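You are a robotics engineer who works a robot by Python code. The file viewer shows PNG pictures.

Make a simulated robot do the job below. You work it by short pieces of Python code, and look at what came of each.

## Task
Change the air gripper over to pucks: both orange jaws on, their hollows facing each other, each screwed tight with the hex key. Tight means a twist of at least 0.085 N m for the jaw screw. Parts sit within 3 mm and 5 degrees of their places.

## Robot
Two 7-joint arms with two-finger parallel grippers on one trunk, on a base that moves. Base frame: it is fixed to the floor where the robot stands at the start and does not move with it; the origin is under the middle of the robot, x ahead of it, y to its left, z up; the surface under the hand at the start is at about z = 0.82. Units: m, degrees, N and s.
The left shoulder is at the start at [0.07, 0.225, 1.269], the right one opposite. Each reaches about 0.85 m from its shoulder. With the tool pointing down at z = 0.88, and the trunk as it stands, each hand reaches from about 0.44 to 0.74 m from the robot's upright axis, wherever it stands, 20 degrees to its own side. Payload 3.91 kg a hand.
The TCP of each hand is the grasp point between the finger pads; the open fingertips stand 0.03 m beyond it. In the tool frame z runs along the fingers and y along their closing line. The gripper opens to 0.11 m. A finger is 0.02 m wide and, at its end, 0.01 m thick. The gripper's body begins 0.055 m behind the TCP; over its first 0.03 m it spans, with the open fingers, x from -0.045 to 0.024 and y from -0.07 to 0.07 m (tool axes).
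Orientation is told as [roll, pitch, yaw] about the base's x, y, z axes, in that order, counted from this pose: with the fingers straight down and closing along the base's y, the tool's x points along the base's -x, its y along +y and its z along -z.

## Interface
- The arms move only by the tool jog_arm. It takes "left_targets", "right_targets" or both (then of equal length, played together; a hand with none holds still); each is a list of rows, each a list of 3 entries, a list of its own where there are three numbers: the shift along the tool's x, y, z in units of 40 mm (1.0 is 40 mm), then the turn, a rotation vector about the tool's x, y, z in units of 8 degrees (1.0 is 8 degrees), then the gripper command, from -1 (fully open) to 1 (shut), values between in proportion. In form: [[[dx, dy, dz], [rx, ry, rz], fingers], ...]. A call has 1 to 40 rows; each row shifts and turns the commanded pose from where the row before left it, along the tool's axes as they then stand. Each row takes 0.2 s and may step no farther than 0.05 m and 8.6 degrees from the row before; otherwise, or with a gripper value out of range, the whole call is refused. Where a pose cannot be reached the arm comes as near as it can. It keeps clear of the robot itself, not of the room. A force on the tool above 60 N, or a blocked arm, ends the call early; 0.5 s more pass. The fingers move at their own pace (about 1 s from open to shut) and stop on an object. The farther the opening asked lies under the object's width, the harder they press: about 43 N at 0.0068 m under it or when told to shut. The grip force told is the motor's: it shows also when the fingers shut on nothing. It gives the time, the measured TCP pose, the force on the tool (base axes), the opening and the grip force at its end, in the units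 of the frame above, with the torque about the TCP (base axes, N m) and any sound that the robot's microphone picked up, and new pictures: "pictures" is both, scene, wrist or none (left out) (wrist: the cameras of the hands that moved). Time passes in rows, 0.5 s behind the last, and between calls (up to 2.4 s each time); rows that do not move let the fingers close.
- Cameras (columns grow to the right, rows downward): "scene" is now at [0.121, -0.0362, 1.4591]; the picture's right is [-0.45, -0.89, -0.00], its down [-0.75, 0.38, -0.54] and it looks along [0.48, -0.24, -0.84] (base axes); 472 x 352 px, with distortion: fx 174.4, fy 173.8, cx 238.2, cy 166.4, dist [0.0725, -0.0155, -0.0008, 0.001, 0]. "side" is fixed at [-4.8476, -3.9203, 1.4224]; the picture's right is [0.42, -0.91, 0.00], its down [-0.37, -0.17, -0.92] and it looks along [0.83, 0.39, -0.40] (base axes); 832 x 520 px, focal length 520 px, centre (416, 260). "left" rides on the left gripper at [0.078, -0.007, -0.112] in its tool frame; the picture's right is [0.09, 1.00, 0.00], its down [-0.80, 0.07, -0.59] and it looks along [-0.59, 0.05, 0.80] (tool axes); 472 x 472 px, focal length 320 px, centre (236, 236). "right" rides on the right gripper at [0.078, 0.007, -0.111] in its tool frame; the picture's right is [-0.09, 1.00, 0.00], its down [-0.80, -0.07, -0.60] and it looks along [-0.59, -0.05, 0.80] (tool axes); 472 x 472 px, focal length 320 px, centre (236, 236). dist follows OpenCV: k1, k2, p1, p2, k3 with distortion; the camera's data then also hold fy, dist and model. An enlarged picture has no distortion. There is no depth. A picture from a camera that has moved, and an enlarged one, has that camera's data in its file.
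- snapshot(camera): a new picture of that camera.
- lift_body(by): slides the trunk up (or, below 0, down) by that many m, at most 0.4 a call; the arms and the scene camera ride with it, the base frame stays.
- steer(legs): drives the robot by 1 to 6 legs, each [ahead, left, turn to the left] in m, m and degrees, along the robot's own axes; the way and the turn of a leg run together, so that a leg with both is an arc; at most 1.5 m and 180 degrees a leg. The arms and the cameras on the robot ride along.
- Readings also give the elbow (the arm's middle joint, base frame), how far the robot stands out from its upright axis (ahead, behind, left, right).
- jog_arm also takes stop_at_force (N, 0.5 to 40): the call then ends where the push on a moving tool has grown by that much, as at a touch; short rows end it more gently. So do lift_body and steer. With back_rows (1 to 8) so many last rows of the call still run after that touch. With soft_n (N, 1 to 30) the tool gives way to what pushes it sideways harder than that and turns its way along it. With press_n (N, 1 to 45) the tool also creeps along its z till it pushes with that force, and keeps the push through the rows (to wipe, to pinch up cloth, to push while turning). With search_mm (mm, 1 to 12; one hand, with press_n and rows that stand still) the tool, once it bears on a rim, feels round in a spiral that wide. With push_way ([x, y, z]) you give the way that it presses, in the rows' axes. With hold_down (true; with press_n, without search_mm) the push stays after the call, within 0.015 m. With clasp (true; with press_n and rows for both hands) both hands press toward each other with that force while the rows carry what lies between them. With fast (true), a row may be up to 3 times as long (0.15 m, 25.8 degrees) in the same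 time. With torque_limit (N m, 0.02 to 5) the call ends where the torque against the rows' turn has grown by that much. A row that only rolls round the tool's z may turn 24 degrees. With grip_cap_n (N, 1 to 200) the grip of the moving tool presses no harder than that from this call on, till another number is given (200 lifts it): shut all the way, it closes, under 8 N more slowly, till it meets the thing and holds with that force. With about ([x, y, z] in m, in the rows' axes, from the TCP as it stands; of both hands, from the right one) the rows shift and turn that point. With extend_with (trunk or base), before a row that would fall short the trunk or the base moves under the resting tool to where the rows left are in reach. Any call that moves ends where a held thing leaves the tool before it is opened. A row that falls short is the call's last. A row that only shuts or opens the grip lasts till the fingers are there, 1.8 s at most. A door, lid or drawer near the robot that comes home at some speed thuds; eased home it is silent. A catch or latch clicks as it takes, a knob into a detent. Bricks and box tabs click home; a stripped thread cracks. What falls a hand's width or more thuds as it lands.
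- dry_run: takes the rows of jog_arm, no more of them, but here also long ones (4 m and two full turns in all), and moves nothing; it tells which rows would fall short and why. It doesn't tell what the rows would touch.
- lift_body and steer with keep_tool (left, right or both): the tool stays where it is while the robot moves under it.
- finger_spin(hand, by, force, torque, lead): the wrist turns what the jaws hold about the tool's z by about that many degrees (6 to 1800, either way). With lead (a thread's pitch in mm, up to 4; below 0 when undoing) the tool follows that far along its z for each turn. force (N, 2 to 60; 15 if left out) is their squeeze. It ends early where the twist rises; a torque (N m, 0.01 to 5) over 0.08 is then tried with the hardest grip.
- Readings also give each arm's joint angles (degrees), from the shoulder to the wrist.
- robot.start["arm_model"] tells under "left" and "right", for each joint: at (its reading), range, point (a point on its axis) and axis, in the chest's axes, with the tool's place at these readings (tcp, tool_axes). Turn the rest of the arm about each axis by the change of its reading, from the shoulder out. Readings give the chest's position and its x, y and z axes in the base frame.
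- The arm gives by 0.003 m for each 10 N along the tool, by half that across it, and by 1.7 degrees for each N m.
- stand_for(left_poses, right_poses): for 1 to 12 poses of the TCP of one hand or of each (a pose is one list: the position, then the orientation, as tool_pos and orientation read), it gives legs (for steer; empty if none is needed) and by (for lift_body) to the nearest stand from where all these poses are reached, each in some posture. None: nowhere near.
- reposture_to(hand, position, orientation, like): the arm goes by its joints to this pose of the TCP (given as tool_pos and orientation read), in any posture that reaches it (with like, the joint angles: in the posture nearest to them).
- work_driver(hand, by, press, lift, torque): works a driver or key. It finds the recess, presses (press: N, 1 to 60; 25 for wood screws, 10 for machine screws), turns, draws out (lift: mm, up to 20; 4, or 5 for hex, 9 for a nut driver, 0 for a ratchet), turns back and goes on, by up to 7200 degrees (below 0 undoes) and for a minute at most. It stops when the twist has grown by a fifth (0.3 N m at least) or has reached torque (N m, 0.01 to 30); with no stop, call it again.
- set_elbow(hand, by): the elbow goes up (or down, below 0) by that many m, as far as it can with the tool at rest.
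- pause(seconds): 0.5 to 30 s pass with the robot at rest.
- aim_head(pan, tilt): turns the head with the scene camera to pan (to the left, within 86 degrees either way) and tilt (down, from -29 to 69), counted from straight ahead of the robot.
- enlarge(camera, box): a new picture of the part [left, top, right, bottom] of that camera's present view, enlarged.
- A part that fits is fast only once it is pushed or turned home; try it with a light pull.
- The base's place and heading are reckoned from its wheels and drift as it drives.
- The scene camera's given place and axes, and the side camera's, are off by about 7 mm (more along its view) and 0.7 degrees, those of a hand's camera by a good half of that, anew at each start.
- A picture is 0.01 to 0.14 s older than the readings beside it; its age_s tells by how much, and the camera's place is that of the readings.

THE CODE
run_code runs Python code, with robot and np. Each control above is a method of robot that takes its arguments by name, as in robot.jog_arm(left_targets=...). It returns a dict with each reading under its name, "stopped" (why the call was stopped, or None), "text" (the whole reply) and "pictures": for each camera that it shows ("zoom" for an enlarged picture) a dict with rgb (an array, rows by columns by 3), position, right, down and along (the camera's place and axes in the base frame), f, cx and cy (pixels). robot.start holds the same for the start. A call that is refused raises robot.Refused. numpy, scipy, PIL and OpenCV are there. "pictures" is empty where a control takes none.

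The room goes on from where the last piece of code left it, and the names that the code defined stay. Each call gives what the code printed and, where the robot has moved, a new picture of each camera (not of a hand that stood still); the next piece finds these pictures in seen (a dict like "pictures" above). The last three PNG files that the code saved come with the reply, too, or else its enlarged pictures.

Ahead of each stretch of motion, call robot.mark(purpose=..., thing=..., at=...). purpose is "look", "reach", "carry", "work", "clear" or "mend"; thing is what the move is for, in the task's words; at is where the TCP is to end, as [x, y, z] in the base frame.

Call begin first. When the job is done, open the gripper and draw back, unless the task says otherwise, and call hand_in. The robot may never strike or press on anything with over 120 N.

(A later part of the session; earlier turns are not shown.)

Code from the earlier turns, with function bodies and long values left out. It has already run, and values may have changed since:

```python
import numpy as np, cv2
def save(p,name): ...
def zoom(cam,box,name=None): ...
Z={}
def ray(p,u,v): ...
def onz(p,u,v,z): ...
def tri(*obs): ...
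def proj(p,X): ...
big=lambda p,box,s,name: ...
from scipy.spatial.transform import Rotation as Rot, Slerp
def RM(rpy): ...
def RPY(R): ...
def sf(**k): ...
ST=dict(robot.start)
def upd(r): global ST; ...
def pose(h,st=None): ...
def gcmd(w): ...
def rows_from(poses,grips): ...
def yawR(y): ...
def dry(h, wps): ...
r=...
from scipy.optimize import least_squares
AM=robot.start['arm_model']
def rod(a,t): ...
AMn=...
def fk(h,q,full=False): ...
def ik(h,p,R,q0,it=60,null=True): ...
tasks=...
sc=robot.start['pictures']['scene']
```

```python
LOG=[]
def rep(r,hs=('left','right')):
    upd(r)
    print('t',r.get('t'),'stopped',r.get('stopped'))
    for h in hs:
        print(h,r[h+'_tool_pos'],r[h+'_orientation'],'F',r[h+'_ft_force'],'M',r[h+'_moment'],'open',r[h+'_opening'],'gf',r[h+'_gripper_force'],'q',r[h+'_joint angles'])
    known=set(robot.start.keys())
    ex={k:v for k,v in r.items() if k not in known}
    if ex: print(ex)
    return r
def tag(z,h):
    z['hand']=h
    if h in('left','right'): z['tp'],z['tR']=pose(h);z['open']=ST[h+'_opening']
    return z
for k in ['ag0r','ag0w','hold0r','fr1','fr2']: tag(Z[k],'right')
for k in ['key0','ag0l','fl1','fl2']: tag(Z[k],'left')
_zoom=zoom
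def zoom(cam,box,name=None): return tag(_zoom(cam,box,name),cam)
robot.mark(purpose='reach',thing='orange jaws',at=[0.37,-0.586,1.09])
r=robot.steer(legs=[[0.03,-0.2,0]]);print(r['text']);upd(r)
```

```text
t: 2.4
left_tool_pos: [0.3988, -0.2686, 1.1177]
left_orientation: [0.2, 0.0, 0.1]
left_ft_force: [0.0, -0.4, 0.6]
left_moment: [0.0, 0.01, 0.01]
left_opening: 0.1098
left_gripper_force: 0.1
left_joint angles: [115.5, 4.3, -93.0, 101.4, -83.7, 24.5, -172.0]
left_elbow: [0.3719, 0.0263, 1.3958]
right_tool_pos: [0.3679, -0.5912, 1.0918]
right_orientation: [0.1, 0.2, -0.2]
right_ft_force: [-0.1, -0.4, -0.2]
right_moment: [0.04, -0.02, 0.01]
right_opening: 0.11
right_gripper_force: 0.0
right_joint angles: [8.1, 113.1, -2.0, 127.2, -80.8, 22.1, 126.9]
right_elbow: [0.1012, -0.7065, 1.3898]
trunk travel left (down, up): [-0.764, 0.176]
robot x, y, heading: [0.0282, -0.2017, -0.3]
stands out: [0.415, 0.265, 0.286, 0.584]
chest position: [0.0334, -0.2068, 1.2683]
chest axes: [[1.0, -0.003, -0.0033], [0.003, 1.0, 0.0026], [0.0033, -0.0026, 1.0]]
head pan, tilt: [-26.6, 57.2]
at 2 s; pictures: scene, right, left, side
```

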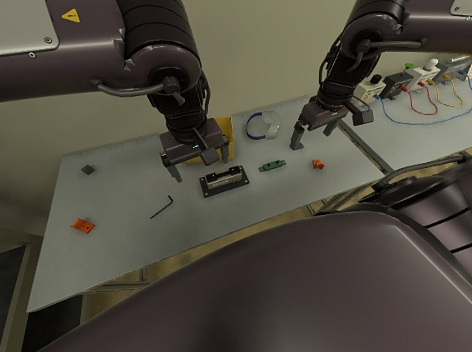

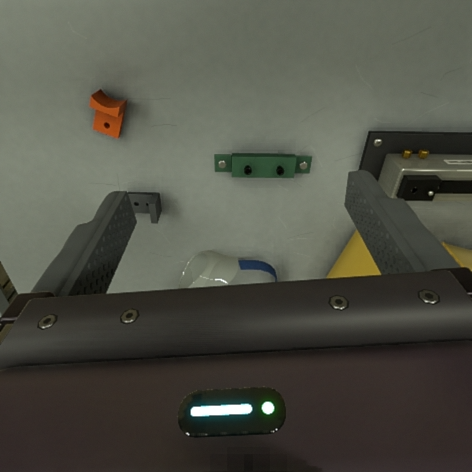

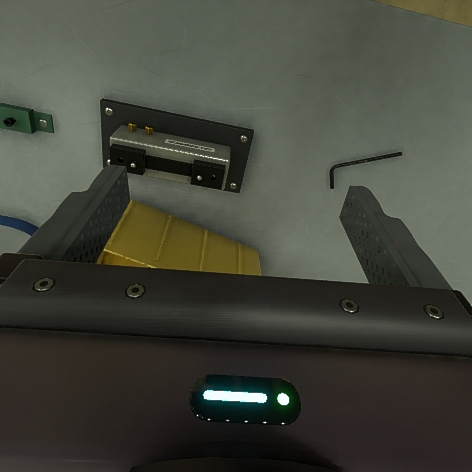

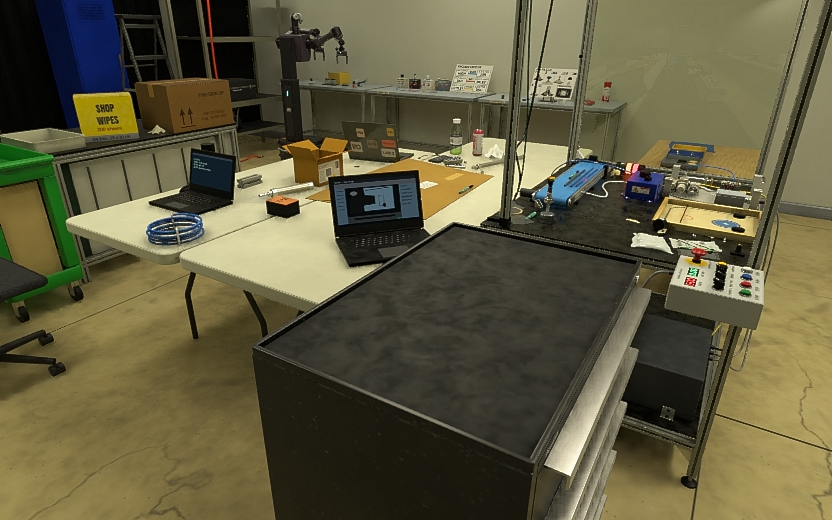

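```python
Z['jr1']=zoom('right',[70,75,150,155],'a.png')
Z['hold1']=zoom('right',[208,110,318,220],'b.png')
Z['ag1r']=zoom('right',[355,115,455,215],'c.png')
SEEN1=dict(seen)
```

```text
at 2 s; pictures: a.png, b.png, c.png
```

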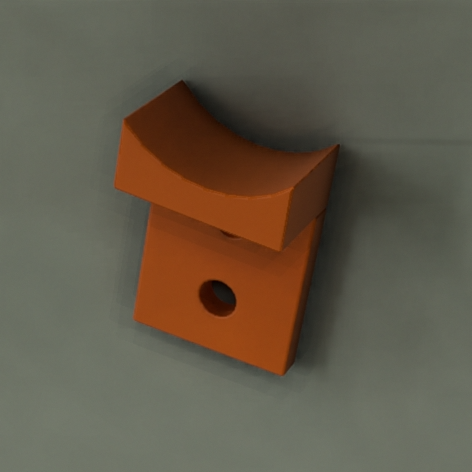

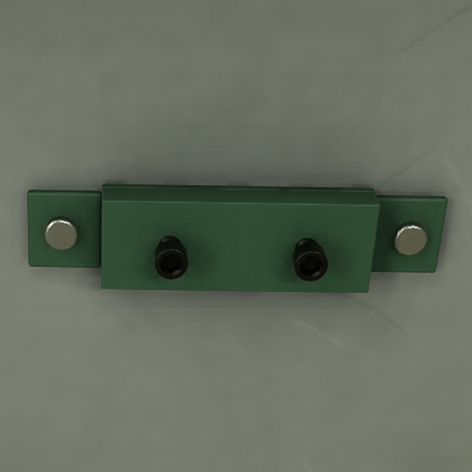

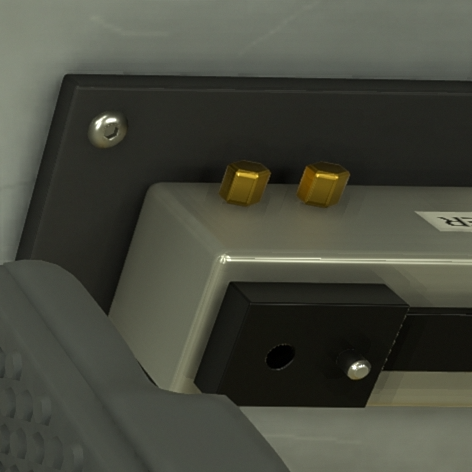

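```python
Z['ag1lR']=zoom('left',[92,95,182,185],'a.png')
Z['ag1lL']=zoom('left',[175,115,265,205],'b.png')
Z['key1']=zoom('left',[322,125,412,215],'c.png')
```

```text
at 2 s; pictures: a.png, b.png, c.png
```

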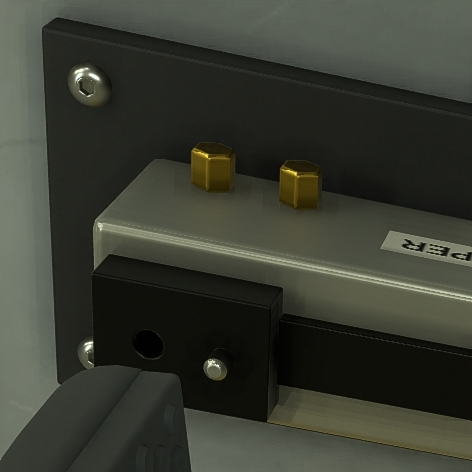

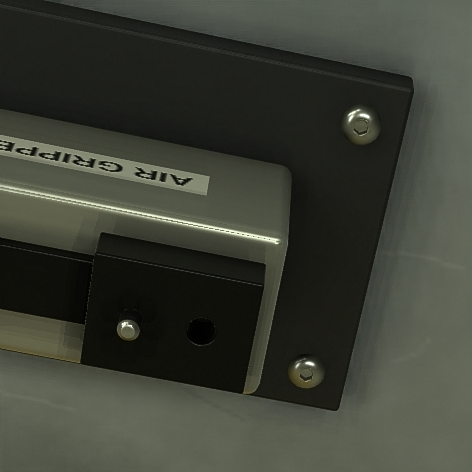

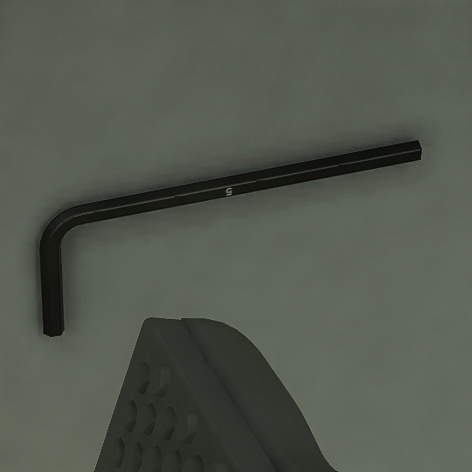

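```python
Z['ag1s']=zoom('scene',[195,158,255,203],'a.png')
Z['jl1']=zoom('scene',[57,205,109,244],'b.png')
Z['hold1s']=zoom('scene',[247,146,299,185],'c.png')
```

```text
at 2 s; pictures: a.png, b.png, c.png
```

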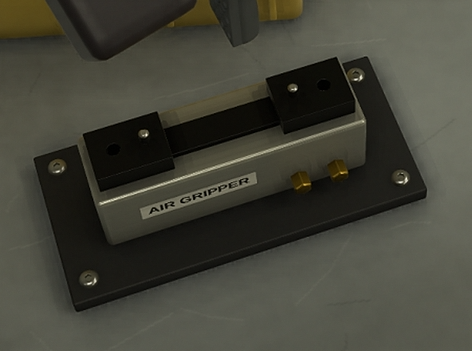

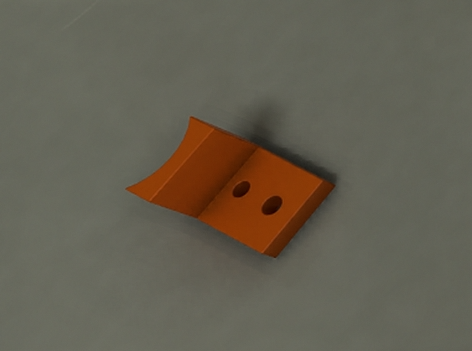

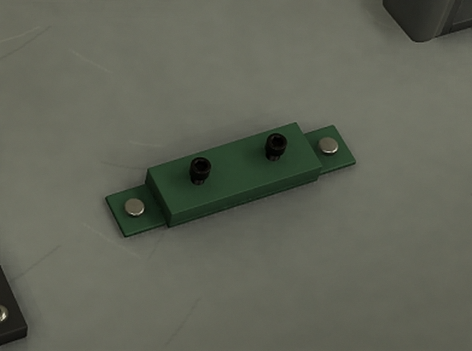

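```python
# ---- bundle adjustment ----
OBS=[]  # (picture key, view id, feature, u, v, sigma px)
def ob(k,view,sig=1.2,**f):
    for n,(u,v) in f.items(): OBS.append((k,view,n,u+0.5,v+0.5,sig))
PAR={}  # name -> [value, prior mean, prior sigma]
def par(n,v,s): PAR[n]=[np.array(v,float),np.array(v,float),np.array(s,float)*np.ones(len(v))]
par('cam_left',[0]*6,[.003]*3+[.006]*3);par('cam_right',[0]*6,[.003]*3+[.006]*3);par('cam_scene',[0]*6,[.006,.006,.01]+[.012]*3)
par('drift',[0,0,0],[.004,.004,.007])
par('tz',[0.815],[.02])
par('ag',[0.487,-0.341,np.radians(83),0.065],[.1,.1,1,.05])   # x,y,dir to left hole, slide top over table
par('agd',[0.054,0.038,0.007,0.085,0.03,0.009],[.02]*6)
par('ho',[0.455,-0.56,np.radians(83)],[.1,.1,1]);par('hod',[0.02,0.027,0.052,0.004],[.02]*4)
par('jd',[0.015,0.013,0.023,0.035,0.008,0.032],[.02]*6) # half width, back, wall, front, plate, height
par('jr',[0.385,-0.735,np.radians(152)],[.1,.1,1]);par('jl',[0.52,0.15,np.radians(40)],[.1,.1,1])
par('fin',[0.01,0.0,0.03],[.003,.001,.0007])
par('key',[0.49,-0.125,np.radians(107),0.088,0.031],[.1,.1,1,.02,.02])
def P(n): return PAR[n][0]
def rz(a): c,s=np.cos(a),np.sin(a);return np.array([[c,-s,0],[s,c,0],[0,0,1.]])
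def jawpt(n,V):
    w,b,wl,f,T,H=V['jd'];dp=V['agd'][0]-V['agd'][1]
    if n=='sh': return np.array([0,0,T])
    if n=='ph': return np.array([dp,0,T])
    x={'b':-b,'w':wl,'f':f}[n[0]];y={'l':w,'r':-w}[n[1]];z={'0':0,'T':T,'H':H}[n[2]]
    return np.array([x,y,z])
EXTRA={}
def feat(n,V,p):
    tz=V['tz'][0];g,_,m=n.partition('_')
    if g in EXTRA: return EXTRA[g](m,V,p)
    if g=='ag':
        a,b,h,c,d,e=V['agd'];x,y,t,H=V['ag']
        l={'hL':(a,0,H),'hR':(-a,0,H),'pL':(b,0,H+h),'pR':(-b,0,H+h),'bnL':(c,d,e),'bnR':(-c,d,e),'bfL':(c,-d,e),'bfR':(-c,-d,e)}[m]
        return rz(t)@np.array(l)+[x,y,tz]
    if g=='ho':
        a,h,f,e=V['hod'];x,y,t=V['ho']
        l={'sL':(a,0,h),'sR':(-a,0,h),'bL':(f,0,e),'bR':(-f,0,e)}[m]
        return rz(t)@np.array(l)+[x,y,tz]
    if g in('jr','jl'):
        x,y,t=V[g];return rz(t)@jawpt(m,V)+[x,y,tz]
    if g=='key':
        x,y,t,L,S_=V['key'];l={'L':(L,0,0.0025),'S':(0,-S_,0.0025)}[m]
        return rz(t)@np.array(l)+[x,y,tz]
    if g=='fin':  # m: x sign, y sign  (tool frame)
        xw,dy,z=V['fin'];return np.array([xw*(1 if m[0]=='p' else -1),(p['open']/2+dy)*(1 if m[1]=='p' else -1),z])
def intool(n): return n.startswith('fin') or n.startswith('t')
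def campose(p,view,V,tool=False):
    C=np.array([p['right'],p['down'],p['along']]).T;o=np.array(p['position'])
    if 'Cn' not in p:
        U,_,Wt=np.linalg.svd(C);p['Cn']=U@Wt
    C=p['Cn']
    d=V['cam_'+p['hand']];o=o+C@d[:3];C=C@Rot.from_rotvec(d[3:]).as_matrix()
    if tool: return None
    if view is not None and 'v_'+view in V:
        e=V['v_'+view];piv=p.get('tp',o);E=Rot.from_rotvec(e[3:]).as_matrix();o=piv+E@(o-piv)+e[:3];C=E@C
    if view is not None and view.endswith('@0'):
        x,y,t=V['drift'];o=rz(t)@o+[x,y,0];C=rz(t)@C
    return o,C
MOUNT={}
for h in('left','right'):
    p=robot.start['pictures'][h];t,R=pose(h,robot.start)
    MOUNT[h]=[(R.T@(p['position']-t),R.T@np.array([p['right'],p['down'],p['along']]).T)]
def addmount(h,p):
    t,R=pose(h);MOUNT[h].append((R.T@(p['position']-t),R.T@np.array([p['right'],p['down'],p['along']]).T))
for h in('left','right'): addmount(h,SEEN1[h])
def mount0(h):
    o=np.mean([m[0] for m in MOUNT[h]],0);U,_,Wt=np.linalg.svd(np.mean([m[1] for m in MOUNT[h]],0));return o,U@Wt
M0={h:mount0(h) for h in MOUNT}
print(MOUNT)
def toolcam(h,V):
    o,C=M0[h];d=V['cam_'+h];return o+C@d[:3],C@Rot.from_rotvec(d[3:]).as_matrix()
def pj(p,o,C,X):
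    x=(np.asarray(X)-o)@C;return np.stack([p['cx']+p['f']*x[...,0]/x[...,2],p['cy']+p['f']*x[...,1]/x[...,2]],-1)
def VV(): return {n:PAR[n][0] for n in PAR}
def solve(show=True):
    for k,view,n,u,v,s in OBS:
        if 'v_'+view not in PAR: par('v_'+view,[0]*6,[.0003]*3+[.0015]*3)
    names=list(PAR);idx=np.cumsum([0]+[len(PAR[n][0]) for n in names])
    x0=np.concatenate([PAR[n][0] for n in names]);mu=np.concatenate([PAR[n][1] for n in names]);sg=np.concatenate([PAR[n][2] for n in names])
    def res(x):
        V={n:x[idx[i]:idx[i+1]] for i,n in enumerate(names)};out=[];cache={}
        for k,view,n,u,v,s in OBS:
            p=Z[k];kk=(k,intool(n))
            if kk not in cache: cache[kk]=toolcam(p['hand'],V) if intool(n) else campose(p,view,V)
            out.append((pj(p,*cache[kk],feat(n,V,p))-[u,v])/s)
        return np.r_[np.concatenate(out),(x-mu)/sg]
    s=least_squares(res,x0,x_scale=np.minimum(sg,0.005),loss='soft_l1',f_scale=2.0,max_nfev=30)
    cov=np.linalg.inv(s.jac.T@s.jac);sd=np.sqrt(np.diag(cov))
    for i,n in enumerate(names):
        PAR[n][0]=s.x[idx[i]:idx[i+1]].copy()
        if show and not n.startswith('v_'): print(n,PAR[n][0],'+-',sd[idx[i]:idx[i+1]])
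    rr=s.fun[:2*len(OBS)].reshape(-1,2);print('rms',np.sqrt((rr**2).mean()))
    for o,e in zip(OBS,rr):
        if np.abs(e).max()>2.5: print('  big',o[:3],e*o[5])
ob('ag0','s@0',ag_hL=(145,130),ag_pL=(176,114),ag_pR=(315,73),ag_hR=(341,72),ag_bnL=(108,263),ag_bnR=(402,172),ag_bfL=(62,162))
ob('ag0r','r@0',ag_hL=(401,281),ag_pL=(358,291),ag_pR=(128,288),ag_hR=(79,276))
ob('ag0w','r@0',ag_bnL=(437,181),ag_bnR=(54,174),ag_bfR=(57,303))
ob('ag0l','l@0',ag_hL=(191,324),ag_pL=(121,324),ag_bnL=(371,158))
ob('hold0','s@0',ho_sL=(203,171),ho_sR=(271,151),ho_bR=(312,160))
ob('hold0r','r@0',ho_sR=(248,196),ho_bR=(198,177),ho_bL=(401,180))
ob('fr1','r@0',ho_sR=(145,177),ho_bR=(34,131))
ob('jl0','s@0',jl_sh=(257.5,199.5),jl_ph=(228,186.5),jl_brT=(299,179.5),jl_br0=(306,186.5),jl_blT=(256.5,238),jl_bl0=(264,245),jl_wrH=(211,127),jl_wlH=(166.5,186),jl_frH=(189.5,118),jl_flH=(142.5,176.5),jl_wrT=(237,152))
ob('jr0','s@0',jr_sh=(217.5,152),jr_brT=(183,136),jr_br0=(176,146),jr_blT=(240,138),jr_wrH=(226,155.5),jr_frH=(233,174),jr_flH=(293.5,175),jr_wlH=(286,156.5),jr_fr0=(202,214),jr_fl0=(261,215))
ob('key0','l@0',2,key_L=(397,138),key_S=(94,313));ob('key0s','s@0',2,key_L=(161,257),key_S=(273,92))
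ob('jr1','r1',jr_sh=(217,297),jr_blT=(133,320),jr_brT=(283,375),jr_wlH=(113,187),jr_wrH=(280,251),jr_flH=(123,120),jr_frH=(292,189),jr_fl0=(182,80),jr_fr0=(339,143))
ob('hold1','r1',ho_sR=(171,264),ho_sL=(311,266),ho_bR=(61,235),ho_bL=(410,240))
ob('ag1r','r1',ag_hR=(280,357),ag_pR=(359,370),ag_bnR=(109,131))
ob('ag1lR','l1',ag_hR=(148,343),ag_pR=(215,370),ag_bnR=(87,87))
ob('ag1lL','l1',ag_hL=(201,331),ag_pL=(127,331),ag_bnL=(361,126),ag_bfL=(306,373))
ob('key1','l1',2,key_L=(420,151),key_S=(53,333))
ob('ag1s','s1',ag_hL=(113,149),ag_pL=(144,133),ag_pR=(292,88),ag_hR=(323,85),ag_bnL=(87,278),ag_bnR=(401,177),ag_bfL=(57,166),ag_bfR=(356,74))
ob('jl1','s1',jl_sh=(272,205),jl_ph=(241,188),jl_brT=(322,179),jl_br0=(335,186),jl_blT=(262,252),jl_bl0=(275,258),jl_wrH=(214,128),jl_wlH=(150,200),jl_frH=(190,116),jl_flH=(125,188),jl_wrT=(256,147))
ob('hold1s','s1',ho_sL=(200,165),ho_sR=(277,141),ho_bL=(134,206),ho_bR=(328,144))
ob('fr1','r@0',3,fin_pm=(335,93),fin_mm=(396,277));ob('fr2','r@0',3,fin_pp=(79,69),fin_mp=(55,272))
ob('fl1','l@0',3,fin_pm=(331,67),fin_mm=(356,266))
solve()
save(Z['fl2'],'a.png')
```

```text
{'left': [(array([ 0.079 , -0.006 , -0.1118]), array([[ 0.0893, -0.8007, -0.5924],
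       [ 0.9961,  0.0721,  0.0524],
       [ 0.0008, -0.5948,  0.8039]])), (array([ 0.0786, -0.0064, -0.1109]), array([[ 0.0883, -0.8006, -0.5926],
       [ 0.9961,  0.0718,  0.0516],
       [ 0.0013, -0.5949,  0.8038]]))], 'right': [(array([ 0.0784,  0.0088, -0.1121]), array([[-0.0878, -0.7989, -0.5949],
       [ 0.9961, -0.0698, -0.0532],
       [ 0.001 , -0.5973,  0.802 ]])), (array([ 0.0776,  0.009 , -0.11  ]), array([[-0.0882, -0.7997, -0.5939],
       [ 0.9961, -0.0716, -0.0516],
       [-0.0013, -0.5961,  0.8029]]))]}
Traceback (most recent call last):
  File "code14", line 115, in <module>
    solve()
    ~~~~~^^
  File "code14", line 86, in solve
    s=least_squares(res,x0,x_scale=np.minimum(sg,0.005),loss='soft_l1',f_scale=2.0,max_nfev=30)
  File "code14", line 83, in res
    if kk not in cache: cache[kk]=toolcam(p['hand'],V) if intool(n) else campose(p,view,V)
                                                                         ~~~~~~~^^^^^^^^^^
  File "code14", line 51, in campose
    d=V['cam_'+p['hand']];o=o+C@d[:3];C=C@Rot.from_rotvec(d[3:]).as_matrix()
               ~^^^^^^^^
KeyError: 'hand'
at 2 s; pictures: none, as the robot has not moved
```

```python
for k in Z:
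    if 'hand' not in Z[k]: Z[k]['hand']='scene'
for k in ['ag0r','jr1','hold1','ag1r','key0','ag1lR','key1','ag0','ag1s']: print(k,Z[k]['position'],Z[k]['along'],Z[k]['right'])
for h in ('left','right','scene'): print(h,SEEN1[h]['position'],SEEN1[h]['along'])
s=robot.snapshot(camera='right');print(s.keys(),s['text'],s['pictures']['right']['position'])
solve()
save(Z['fl2'],'a.png')
```

```text
ag0r [ 0.2622 -0.3773  1.204 ] [ 0.5921 -0.0518 -0.8042] [0.0878 0.9961 0.0004]
jr1 [ 0.2907 -0.5821  1.2021] [ 0.5909 -0.0523 -0.8051] [0.0917 0.9958 0.0027]
hold1 [ 0.2907 -0.5821  1.2021] [ 0.5909 -0.0523 -0.8051] [0.0917 0.9958 0.0027]
ag1r [ 0.2907 -0.5821  1.2021] [ 0.5909 -0.0523 -0.8051] [0.0917 0.9958 0.0027]
key0 [ 0.2908 -0.0707  1.229 ] [ 0.5937  0.0548 -0.8028] [-0.091   0.9959  0.0008]
ag1lR [ 0.3202 -0.2755  1.2286] [ 0.5925  0.0554 -0.8036] [-0.09    0.9959  0.0022]
key1 [ 0.3202 -0.2755  1.2286] [ 0.5925  0.0554 -0.8036] [-0.09    0.9959  0.0022]
ag0 [ 0.121  -0.0362  1.4591] [ 0.482  -0.2405 -0.8425] [-0.447  -0.8945 -0.0004]
ag1s [ 0.1502 -0.2406  1.4591] [ 0.4812 -0.2415 -0.8427] [-0.4497 -0.8932 -0.0009]
left [ 0.3202 -0.2755  1.2286] [ 0.5925  0.0554 -0.8036]
right [ 0.2907 -0.5821  1.2021] [ 0.5909 -0.0523 -0.8051]
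scene [ 0.1502 -0.2406  1.4591] [ 0.4812 -0.2415 -0.8427]
dict_keys(['stopped', 'text', 'taken', 'pictures']) taken [ 0.2907 -0.5821  1.2021]
cam_left [ 0.0006  0.0022 -0.0009  0.0062 -0.0091 -0.0042] +- [0.0006 0.0007 0.0019 0.0029 0.0032 0.0025]
cam_right [-0.0038 -0.0025 -0.0012 -0.0011  0.0053  0.0058] +- [0.0005 0.0007 0.0018 0.0029 0.0028 0.0018]
cam_scene [ 0.0038 -0.0027  0.0006  0.007  -0.0071 -0.0016] +- [0.0016 0.0027 0.0024 0.0038 0.0024 0.0025]
drift [-0.0007 -0.0003 -0.0003] +- [0.0009 0.001  0.0014]
tz [0.8151] +- [0.0022]
ag [ 0.4868 -0.3434  1.4566  0.0669] +- [0.0014 0.0007 0.0029 0.0008]
agd [0.0543 0.0383 0.0063 0.0847 0.0342 0.0103] +- [0.0002 0.0002 0.0003 0.0004 0.0002 0.0009]
ho [ 0.4616 -0.563   1.4558] +- [0.0013 0.0007 0.0042]
hod [0.0202 0.0233 0.0522 0.0041] +- [0.0002 0.0009 0.0003 0.0009]
jd [0.0148 0.0108 0.0233 0.0354 0.0076 0.0316] +- [0.0001 0.0002 0.0003 0.0003 0.0003 0.0003]
jr [ 0.3921 -0.7426  2.6507] +- [0.0014 0.0012 0.0041]
jl [0.5279 0.1489 0.7128] +- [0.0021 0.0025 0.0054]
fin [ 0.0094 -0.0009  0.0301] +- [0.0002 0.0006 0.0007]
key [ 0.4938 -0.1309  1.8757  0.0931  0.033 ] +- [0.0193 0.0016 0.1955 0.0065 0.0182]
rms 0.383277756719214
at 2 s; pictures: a.png
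```

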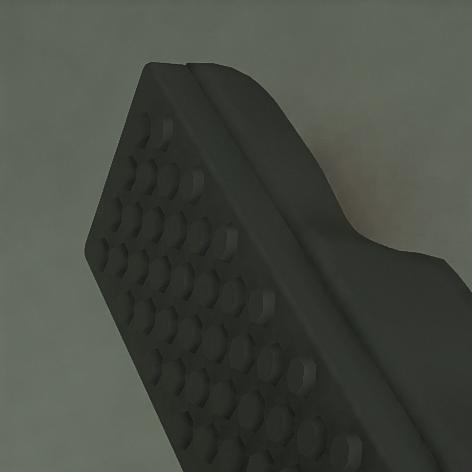

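```python
ob('fl2','l@0',3,fin_pp=(146,63),fin_mp=(84,251))
GIVEN={h:[ (np.array(m[0]),m[1]) for m in MOUNT[h]] for h in MOUNT}
def bestpose(p):
    # tool pose from the reading and the camera's given place, weighted
    h=p['hand'];o,C=M0[h];Cg=np.array([p['right'],p['down'],p['along']]).T
    U,_,Wt=np.linalg.svd(Cg@C.T);Rc=U@Wt;R=p['tR']@Rot.from_rotvec(0.4*Rot.from_matrix(p['tR'].T@Rc).as_rotvec()).as_matrix()
    tc=np.array(p['position'])-Rc@o
    return p['tp']+0.25*(tc-p['tp']),R
def campose(p,view,V,tool=False):
    if p['hand']=='scene':
        C=np.array([p['right'],p['down'],p['along']]).T;o=np.array(p['position'])
        if 'Cn' not in p: U,_,Wt=np.linalg.svd(C);p['Cn']=U@Wt
        C=p['Cn'];d=V['cam_scene'];o=o+C@d[:3];C=C@Rot.from_rotvec(d[3:]).as_matrix();piv=o
    else:
        if 'bp' not in p: p['bp']=bestpose(p)
        t,R=p['bp'];o,C=toolcam(p['hand'],V);o=t+R@o;C=R@C;piv=t
    if view is not None and 'v_'+view in V:
        e=V['v_'+view];E=Rot.from_rotvec(e[3:]).as_matrix();o=piv+E@(o-piv)+e[:3];C=E@C
    if view is not None and view.endswith('@0'):
        x,y,t=V['drift'];o=rz(t)@o+[x,y,0];C=rz(t)@C
    return o,C
for n in PAR:
    if n.startswith('v_'): PAR[n][2]=np.array([.0005]*3+[.0015]*3)
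solve()
def dense(wps,rad=0.04):
    # wps: (pos,R,width); rounded corners
    Ps=[];Rs=[];Ws=[]
    for (p0,Ra,w0),(p1,Rb,w1) in zip(wps[:-1],wps[1:]):
        rv=Rot.from_matrix(Ra.T@Rb).as_rotvec();n=max(2,int(max(np.linalg.norm(np.array(p1)-p0)/0.001,np.degrees(np.linalg.norm(rv))/0.17)))
        for s in np.arange(n)/n:
            Ps.append(np.array(p0)+(np.array(p1)-p0)*s);Rs.append((Ra,rv*s));Ws.append(w0+(w1-w0)*s)
    Ps.append(np.array(wps[-1][0]));Rs.append((wps[-1][1],np.zeros(3)));Ws.append(wps[-1][2])
    Ps=np.array(Ps);N=len(Ps);k=int(rad/0.001);cs=np.vstack([np.zeros(3),np.cumsum(Ps,0)])
    out=np.array([(cs[i+m+1]-cs[i-m])/(2*m+1) for i in range(N) for m in [min(k,i//2,(N-1-i)//2)]])
    return out,Rs,Ws
def plan(h,wps,n=None,rad=0.04,start=None,w0=None,speed=0.9):
    p,R=start or pose(h);w0=WCMD[h] if w0 is None else w0
    Ps,Rs,Ws=dense([(p,R,w0)]+[(np.array(a,float),(yawR(b) if np.isscalar(b) else b),c) for a,b,c in wps],rad)
    N=len(Ps)-1;need=int(np.ceil(N/(50*speed)))+2
    n=max(n or 0,need)
    v=np.ones(n)
    for i,f in enumerate((0.4,0.75)):
        if i<n/2: v[i]=f
    for i,f in enumerate((0.3,0.6,0.85)):
        if i<n/2: v[-1-i]=f
    s=np.r_[0,np.cumsum(v)]/v.sum();ii=np.round(s*N).astype(int)
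    poses=[(Ps[i],Rs[i][0]@Rot.from_rotvec(Rs[i][1]).as_matrix()) for i in ii]
    return rows_from(poses,[gcmd(Ws[i]) for i in ii[1:]])
WCMD={'left':0.11,'right':0.11}
def plan2(L,Rr,**k):
    n=max(len(plan('left',L,**k)),len(plan('right',Rr,**k)));return dict(left_targets=plan('left',L,n=n,**k),right_targets=plan('right',Rr,n=n,**k))
def jog(**k):
    r=robot.jog_arm(**k)
    hs=[h for h in('left','right') if h+'_targets' in k]
    for h in hs: WCMD[h]=(1-k[h+'_targets'][-1][2])/2*0.11
    return rep(r,hs)
def jawgrip(n,gx=0.024):
    x,y,t=P(n);return np.array([x,y,P('tz')[0]+0.034])+rz(t)@[gx,0,0],np.degrees(t)
gr,yr=jawgrip('jr');gl,yl=jawgrip('jl');yl+=180
print(gr,yr,gl,yl)
ya=np.degrees(P('ag')[2]);V=VV()
sR=feat('ag_hR',V,None)+rz(P('ag')[2])@[0.024,0,0.034];sL=feat('ag_hL',V,None)-rz(P('ag')[2])@[0.024,0,-0.034]
print(sR,sL,ya)
up=lambda p,z: np.array(p)+[0,0,z]
r=dry('right',[(up(gr,0.07),yr),(gr,yr),(up(gr,0.1),yr),(up(sR,0.04),ya),(sR,ya),(up(sR,0.05),ya),((0.46,-0.58,0.92),ya),((0.46,-0.58,0.865),ya),((0.46,-0.54,0.95),ya),((0.493,-0.289,0.97),ya),((0.493,-0.289,0.92),ya),((0.493,-0.289,0.92),ya+60),((0.493,-0.289,0.92),ya-60)])
r=dry('left',[(up(gl,0.07),yl),(gl,yl),(up(gl,0.1),yl),(up(sL,0.04),ya),(sL,ya),(up(sL,0.05),ya),((0.475,-0.065,0.93),107),((0.475,-0.065,0.846),107)])
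```

```text
cam_left [ 0.0003  0.0018  0.0003  0.0062 -0.0111 -0.0052] +- [0.0005 0.0007 0.0018 0.003  0.003  0.0017]
cam_right [-0.0034 -0.0025 -0.0019 -0.0019  0.003   0.0051] +- [0.0005 0.0006 0.0018 0.0029 0.0027 0.0017]
cam_scene [ 0.0037 -0.0026  0.0015  0.0076 -0.0059 -0.0016] +- [0.0017 0.0027 0.0023 0.0039 0.0023 0.0023]
drift [-0.0006 -0.0006 -0.0003] +- [0.0009 0.0011 0.0015]
tz [0.8152] +- [0.0023]
ag [ 0.4865 -0.3442  1.4568  0.0674] +- [0.0014 0.0007 0.0024 0.0009]
agd [0.0542 0.0381 0.0062 0.0845 0.0341 0.0109] +- [0.0002 0.0002 0.0003 0.0003 0.0002 0.001 ]
ho [ 0.4617 -0.5637  1.4561] +- [0.0013 0.0008 0.004 ]
hod [0.0202 0.0236 0.0523 0.0044] +- [0.0002 0.0009 0.0003 0.0009]
jd [0.0148 0.0108 0.0234 0.0355 0.0076 0.0315] +- [0.0001 0.0002 0.0003 0.0003 0.0003 0.0003]
jr [ 0.3922 -0.7439  2.6505] +- [0.0013 0.0013 0.004 ]
jl [0.5279 0.1471 0.7128] +- [0.002  0.0023 0.0053]
fin [ 0.0094 -0.0006  0.0301] +- [0.0002 0.0006 0.0007]
key [ 0.4938 -0.1325  1.8758  0.0928  0.0329] +- [0.0193 0.0015 0.1959 0.0065 0.0182]
rms 0.38818028400936516
[ 0.371  -0.7326  0.8492] 151.85972940696587 [0.5461 0.1628 0.8492] 220.8409786960341
[ 0.4831 -0.3742  0.9166] [ 0.4899 -0.3142  0.9166] 83.47109552685387
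17 right hand would fall short: row 8, 13, 14, 15, 16, 17 (row 8: joint 1, 2 at its end (1 is at the shoulder); short by 0.035 m and 0.0 degrees; another posture of the arm reaches the last pose; with extend_with the robot looks for a place from which the rows are in reach)
13 every row is in reach
at 2 s; pictures: scene, side
```

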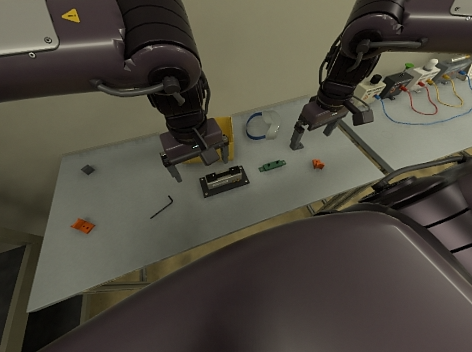

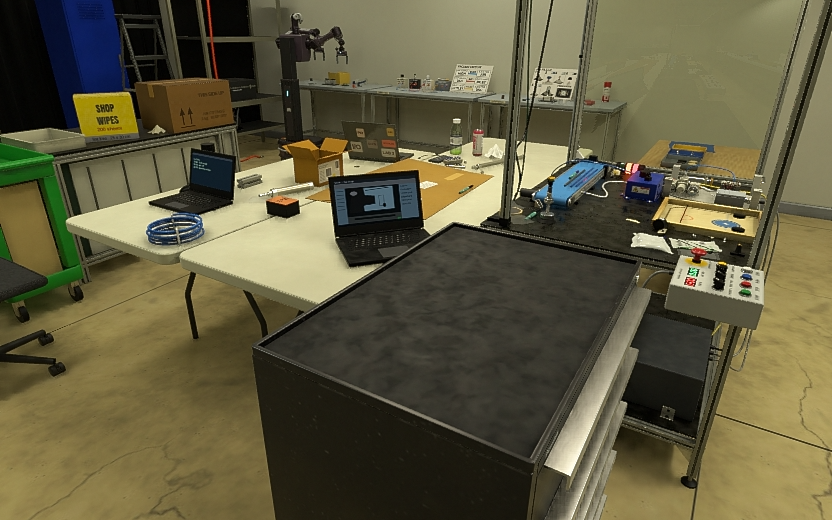

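```python
def chest(): return np.array(ST['chest position']),np.array(ST['chest axes']).T
c,Cc=chest()
def ikb(h,p,R,q0,**k):
    c,Cc=chest();return ik(h,Cc.T@(np.array(p)-c),Cc.T@R,q0,**k)
for q0 in ([85,70,-112,100,-70,0,-30],[70,80,-95,100,-70,0,-30]):
  for null in (True,False):
    q,e,mg=ikb('right',up(gr,0.085),yawR(yr),q0,null=null);print(np.round(q),e,np.round(mg))
    qa=np.array(ST['right_joint angles'])
    print([ (np.round(Cc@fk('right',qa+(q-qa)*s)[0]+c,3), round(float(np.degrees(np.arccos(-fk('right',qa+(q-qa)*s)[1][2,2]))))) for s in (0.25,0.5,0.75)])
```

```text
[ 69.  95. -84.  98. -75.  -0. -58.] 1.3440686572550351e-16 [101.  52.  63.  46.   9. 115. 114.]
[(array([ 0.373, -0.639,  1.067]), 4), (array([ 0.374, -0.679,  1.027]), 5), (array([ 0.373, -0.708,  0.979]), 4)]
[  96.   95. -108.   98.  -78.   -2.  -59.] 1.8169205299239093e-16 [ 74.  52.  39.  46.   6. 113. 113.]
[(array([ 0.368, -0.647,  1.068]), 4), (array([ 0.367, -0.686,  1.024]), 6), (array([ 0.368, -0.709,  0.975]), 5)]
[ 58.  95. -74.  98. -74.   0. -58.] 1.7402005260313405e-16 [112.  52.  73.  46.  10. 115. 114.]
[(array([ 0.375, -0.635,  1.066]), 3), (array([ 0.377, -0.675,  1.027]), 5), (array([ 0.376, -0.706,  0.981]), 4)]
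[ 77.  95. -91.  98. -76.  -1. -59.] 3.176509062593651e-16 [ 93.  52.  56.  46.   8. 114. 113.]
[(array([ 0.371, -0.641,  1.067]), 4), (array([ 0.372, -0.681,  1.026]), 5), (array([ 0.372, -0.708,  0.978]), 4)]
at 2 s; pictures: none, as the robot has not moved
```

```python
robot.mark(purpose='reach',thing='right orange jaw',at=gr.tolist())
r=robot.reposture_to(hand='right',position=up(gr,0.08).tolist(),orientation=[0,0,yr],like=[85,95,-98,98,-77,-1,-58]);rep(r,['right'])
robot.mark(purpose='reach',thing='left orange jaw',at=gl.tolist())
p0,_=pose('left');hv=up(gl,0.06)
mid=(p0+up(gl,0.14))/2
rows=plan('left',[(mid,yl*0.5,0.09),(up(gl,0.10),yl-8,0.065),(hv,yl,0.06)],rad=0.06)
print(len(rows),robot.dry_run(left_targets=rows)['text'])
r=jog(left_targets=rows)
Z['jr2']=zoom('right',[156,110,316,270],'a.png')
Z['jl2']=zoom('left',[156,110,316,270],'b.png')
```

```text
t 6.9 stopped None
right [0.3718, -0.7332, 0.9265] [0.1, -0.1, 152.0] F [-1.0, 1.3, -0.1] M [-0.03, -0.08, 0.0] open 0.11 gf 0.1 q [64.0, 95.3, -78.6, 99.0, -75.3, -0.1, -58.1]
31 every row is in reach
t 14.5 stopped None
left [0.546, 0.1617, 0.9088] [0.1, -0.4, -139.0] F [-0.5, 0.1, -0.7] M [0.05, -0.05, -0.04] open 0.0605 gf 0.1 q [102.2, 52.9, -125.1, 83.5, -65.4, 10.4, -18.4]
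{"left joints allow a turn about the tool's z of": [160.0, -200.0]}
at 15 s; pictures: scene, right, left, side, a.png, b.png
```

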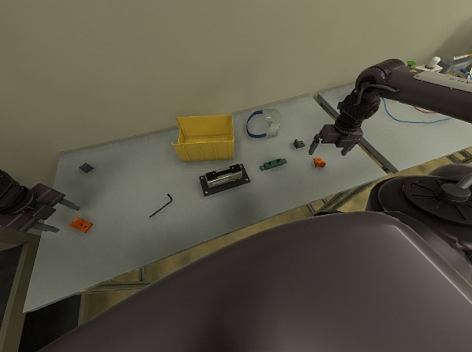

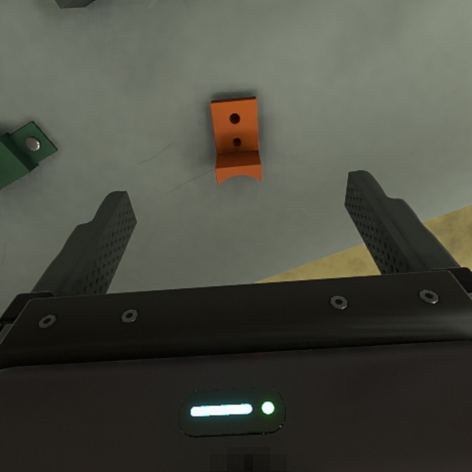

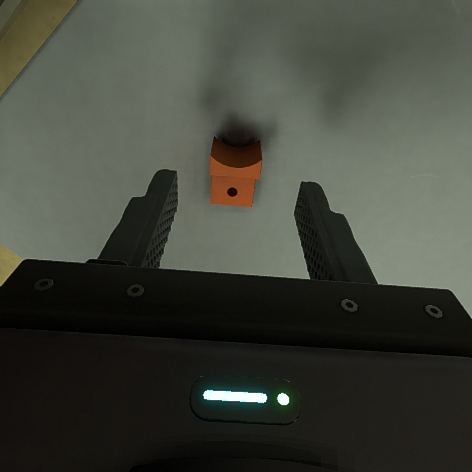

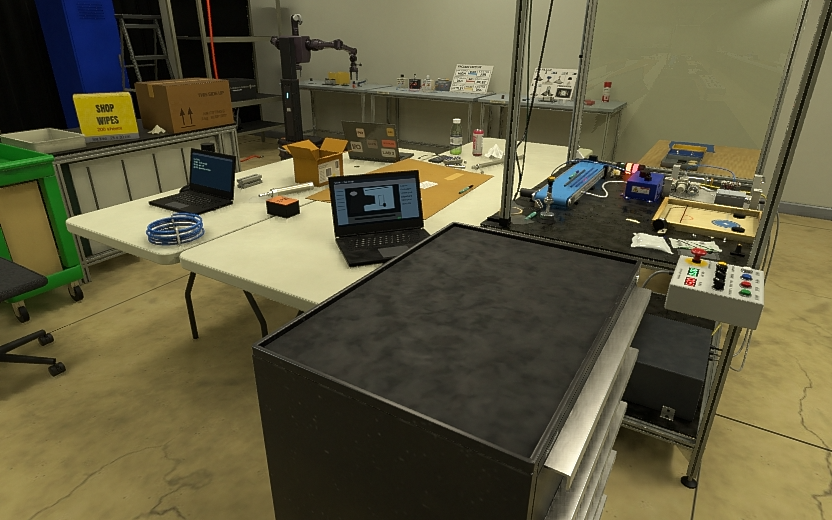

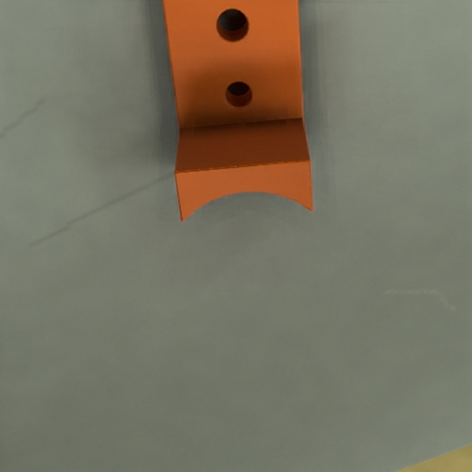

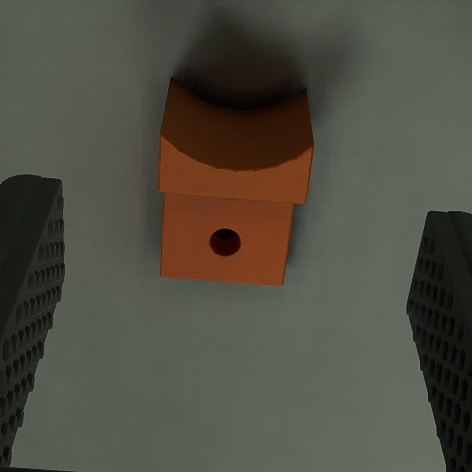

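```python
Z['jr2b']=zoom('right',[187,88,287,188],'a.png')
Z['ho2']=zoom('right',[0,105,80,185],'b.png')
Z['all2s']=zoom('scene',[130,105,290,225],'c.png')
```

```text
at 15 s; pictures: a.png, b.png, c.png
```

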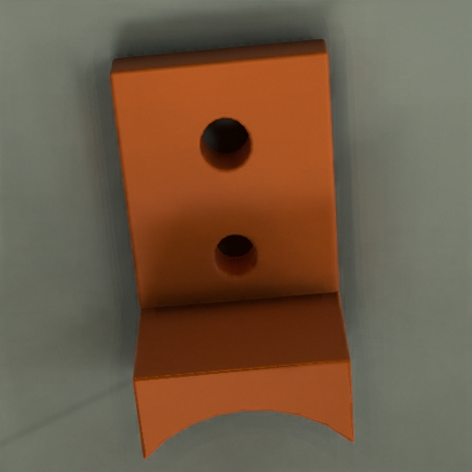

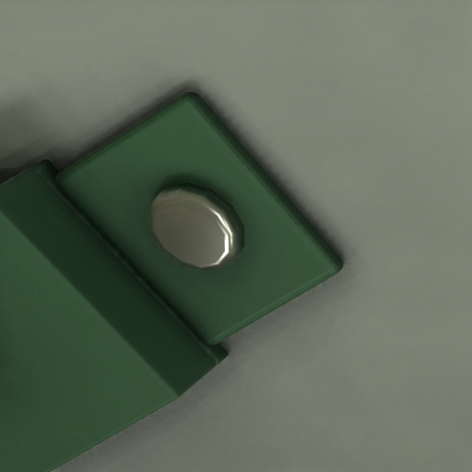

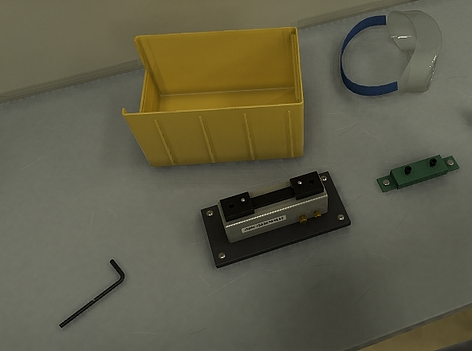

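```python
ob('jr2b','r2',jr_sh=(226,143.5),jr_ph=(236.5,255.5),jr_brT=(111,72),jr_blT=(329,52.5),jr_wrT=(141,308),jr_wlT=(338,292),jr_wrH=(134,378),jr_wlH=(351,360),jr_frH=(144,459),jr_flH=(354,442))
ob('ho2','r2',2,ho_bR=(190,228))
ob('jl2','l2',jl_sh=(225,242),jl_blT=(160,275),jl_brT=(284,285),jl_wlH=(159,191),jl_wrH=(307,204),jl_flH=(161,135),jl_frH=(314,146),jl_fl0=(171,76),jl_fr0=(307,88))
ob('jl2','l2',2,fin_pm=(61,179),fin_mm=(65,284),fin_pp=(428,211),fin_mp=(406,311))
solve()
def cray(k,view,u,v):
    p=Z[k];o,C=campose(p,view,VV());d=C@np.array([(u+.5-p['cx'])/p['f'],(v+.5-p['cy'])/p['f'],1]);return o,d/np.linalg.norm(d)
def conz(k,view,u,v,z):
    o,d=cray(k,view,u,v);return o+d*(z-o[2])/d[2]
tz=P('tz')[0]
print('bin bottom',conz('all2s','s1',150,166,tz),conz('all2s','s1',303,156,tz))
for zz in(0.9,0.92,0.94): print(zz,conz('all2s','s1',123,112,zz),conz('all2s','s1',303,102,zz))
gr,yr=jawgrip('jr');gl,yl=jawgrip('jl');yl+=180
print(gr,yr,gl,yl)
```

```text
cam_left [ 0.0005  0.0022 -0.0031  0.0078 -0.0123 -0.0048] +- [0.0004 0.0006 0.001  0.0024 0.002  0.0015]
cam_right [-0.0035 -0.002  -0.0054  0.0001  0.0035  0.0048] +- [0.0004 0.0006 0.001  0.0024 0.0019 0.0012]
cam_scene [ 0.0056 -0.0029 -0.0008  0.007  -0.0064 -0.0021] +- [0.0014 0.0025 0.0011 0.0036 0.002  0.0014]
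drift [-0.0008 -0.0013 -0.0004] +- [0.0007 0.0009 0.0014]
tz [0.8194] +- [0.001]
ag [ 0.4832 -0.3446  1.4568  0.0673] +- [0.0005 0.0004 0.0017 0.0007]
agd [0.054  0.038  0.0062 0.0842 0.034  0.011 ] +- [0.0001 0.0001 0.0003 0.0002 0.0001 0.0007]
ho [ 0.4583 -0.5631  1.4546] +- [0.0004 0.0004 0.0035]
hod [0.0201 0.0239 0.052  0.0048] +- [0.0002 0.0005 0.0002 0.0005]
jd [0.0148 0.0108 0.0231 0.0353 0.0075 0.0315] +- [0.     0.0001 0.0001 0.0001 0.0003 0.0003]
jr [ 0.3894 -0.7428  2.6482] +- [0.0004 0.0003 0.0025]
jl [0.5243 0.145  0.7141] +- [0.0004 0.0004 0.0034]
fin [0.0097 0.0006 0.0303] +- [0.0001 0.0003 0.0007]
key [ 0.4906 -0.1337  1.876   0.0925  0.0327] +- [0.0193 0.0009 0.1966 0.0064 0.0182]
rms 0.48444121068225876
bin bottom [ 0.6474 -0.2136  0.8194] [ 0.562  -0.4257  0.8194]
0.9 [ 0.6897 -0.21    0.9   ] [ 0.5939 -0.4431  0.9   ]
0.92 [ 0.6701 -0.2112  0.92  ] [ 0.5777 -0.4358  0.92  ]
0.94 [ 0.6504 -0.2124  0.94  ] [ 0.5615 -0.4286  0.94  ]
[ 0.3683 -0.7314  0.8534] 151.72996303467193 [0.5424 0.1607 0.8534] 220.91321216865123
at 15 s; pictures: none, as the robot has not moved
```

```python
robot.mark(purpose='reach',thing='both orange jaws',at=gr.tolist())
k=plan2([(up(gl,0.035),yl,0.052),(gl,yl,0.05)],[(up(gr,0.045),yr,0.06),(gr,yr,0.05)],rad=0.02,speed=0.25)
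for h in k: k[h]=k[h]+[[[0,0,0],[0,0,0],gcmd(0.05)],[[0,0,0],[0,0,0],1.0]]
print(len(k['left_targets']))
r=jog(**k)
Z['jr3']=zoom('right',[166,95,316,245],'a.png')
Z['jl3']=zoom('left',[156,140,316,300],'b.png')
```

```text
10
t 18.0 stopped None
left [0.5442, 0.1611, 0.8549] [-0.1, 0.3, -139.1] F [-0.3, 0.6, 0.1] M [-0.02, 0.02, 0.0] open 0.0295 gf 43.8 q [93.6, 50.3, -125.6, 79.5, -57.8, 7.5, -18.2]
right [0.367, -0.7302, 0.8553] [-0.2, -0.1, 151.9] F [0.8, -0.4, 0.4] M [0.03, 0.04, 0.01] open 0.0292 gf 42.7 q [59.0, 90.6, -87.7, 94.0, -61.1, -1.5, -59.1]
{'left_mean force': [-0.27, -0.06, 0.08], 'right_mean force': [-0.04, -0.17, -0.09], "left joints allow a turn about the tool's z of": [160.0, -200.0], "right joints allow a turn about the tool's z of": [230.0, -110.0]}
at 18 s; pictures: scene, right, left, side, a.png, b.png
```

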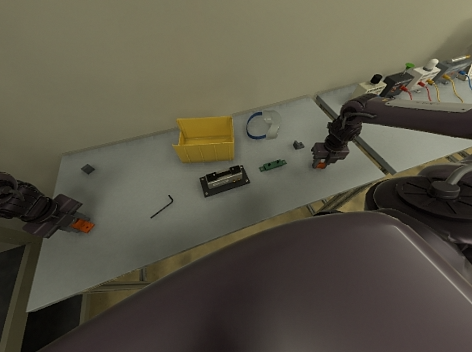

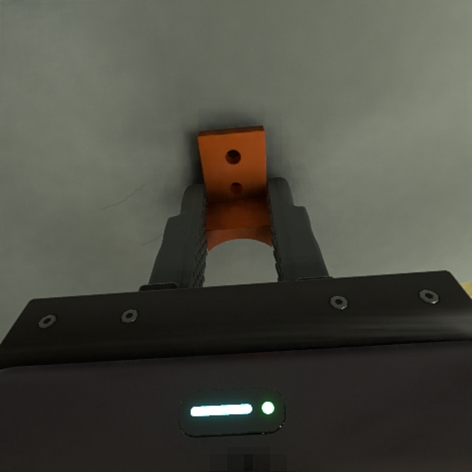

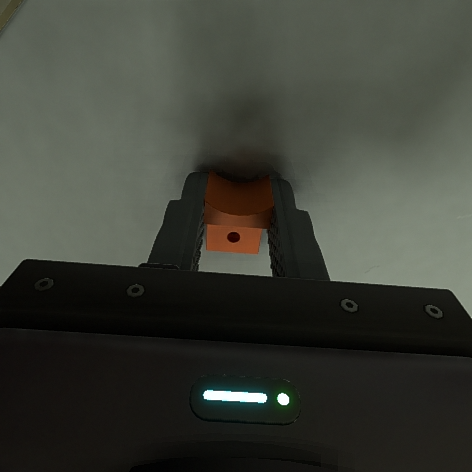

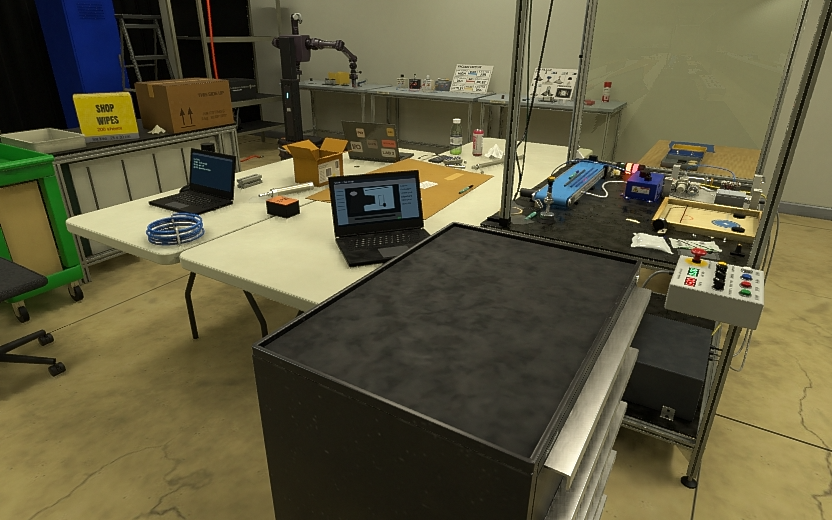

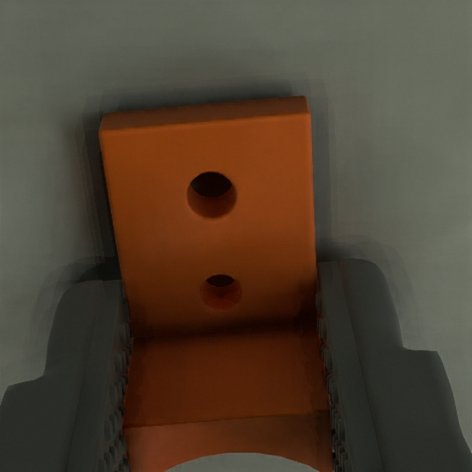

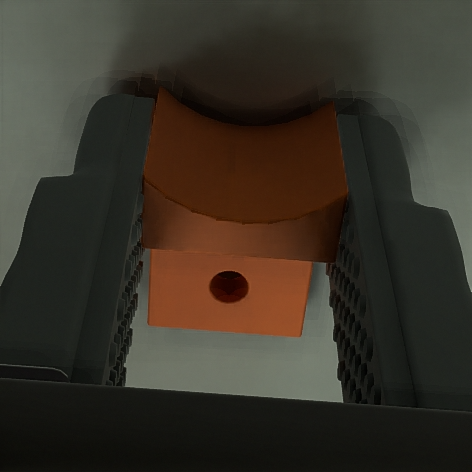

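```python
V=VV();ya=np.degrees(P('ag')[2]);RA=rz(P('ag')[2])
sR=feat('ag_hR',V,None)+RA@[0.024,0,0.0355];sL=feat('ag_hL',V,None)-RA@[0.024,0,-0.0355]
pr,_=pose('right');pl,_=pose('left')
Rw=[(up(pr,0.07),148,0),(up(sR,0.075)+[-0.01,-0.07,0],ya+6,0),(up(sR,0.042),ya,0)]
Lw=[(up(pl,0.07),216,0),(np.array([0.51,-0.06,0.985]),135,0)]
WCMD['left']=WCMD['right']=0
k=plan2(Lw,Rw,rad=0.05,speed=0.7)
print(len(k['left_targets']),robot.dry_run(**k)['text'])
robot.mark(purpose='carry',thing='right orange jaw',at=sR.tolist())
r=jog(**k)
Z['jr4']=zoom('right',[166,95,316,245],'a.png')
Z['ag4']=zoom('right',[130,0,350,220],'b.png')
```

```text
18 every row is in reach
t 22.0 stopped None
left [0.5079, -0.0592, 0.9854] [0.2, 0.1, 134.7] F [0.1, 0.4, -0.5] M [0.01, -0.04, 0.02] open 0.0295 gf 43.5 q [112.5, 31.6, -121.9, 103.1, -66.4, 14.1, -65.9]
right [0.4794, -0.3738, 0.9625] [-0.1, -0.1, 83.4] F [-0.1, -0.5, 0.0] M [0.0, 0.0, -0.02] open 0.0292 gf 43.4 q [104.4, 40.0, -115.1, 108.3, -71.5, 5.3, 73.1]
{"left joints allow a turn about the tool's z of": [110.0, -240.0], "right joints allow a turn about the tool's z of": [100.0, -250.0]}
at 22 s; pictures: scene, right, left, side, a.png, b.png
```

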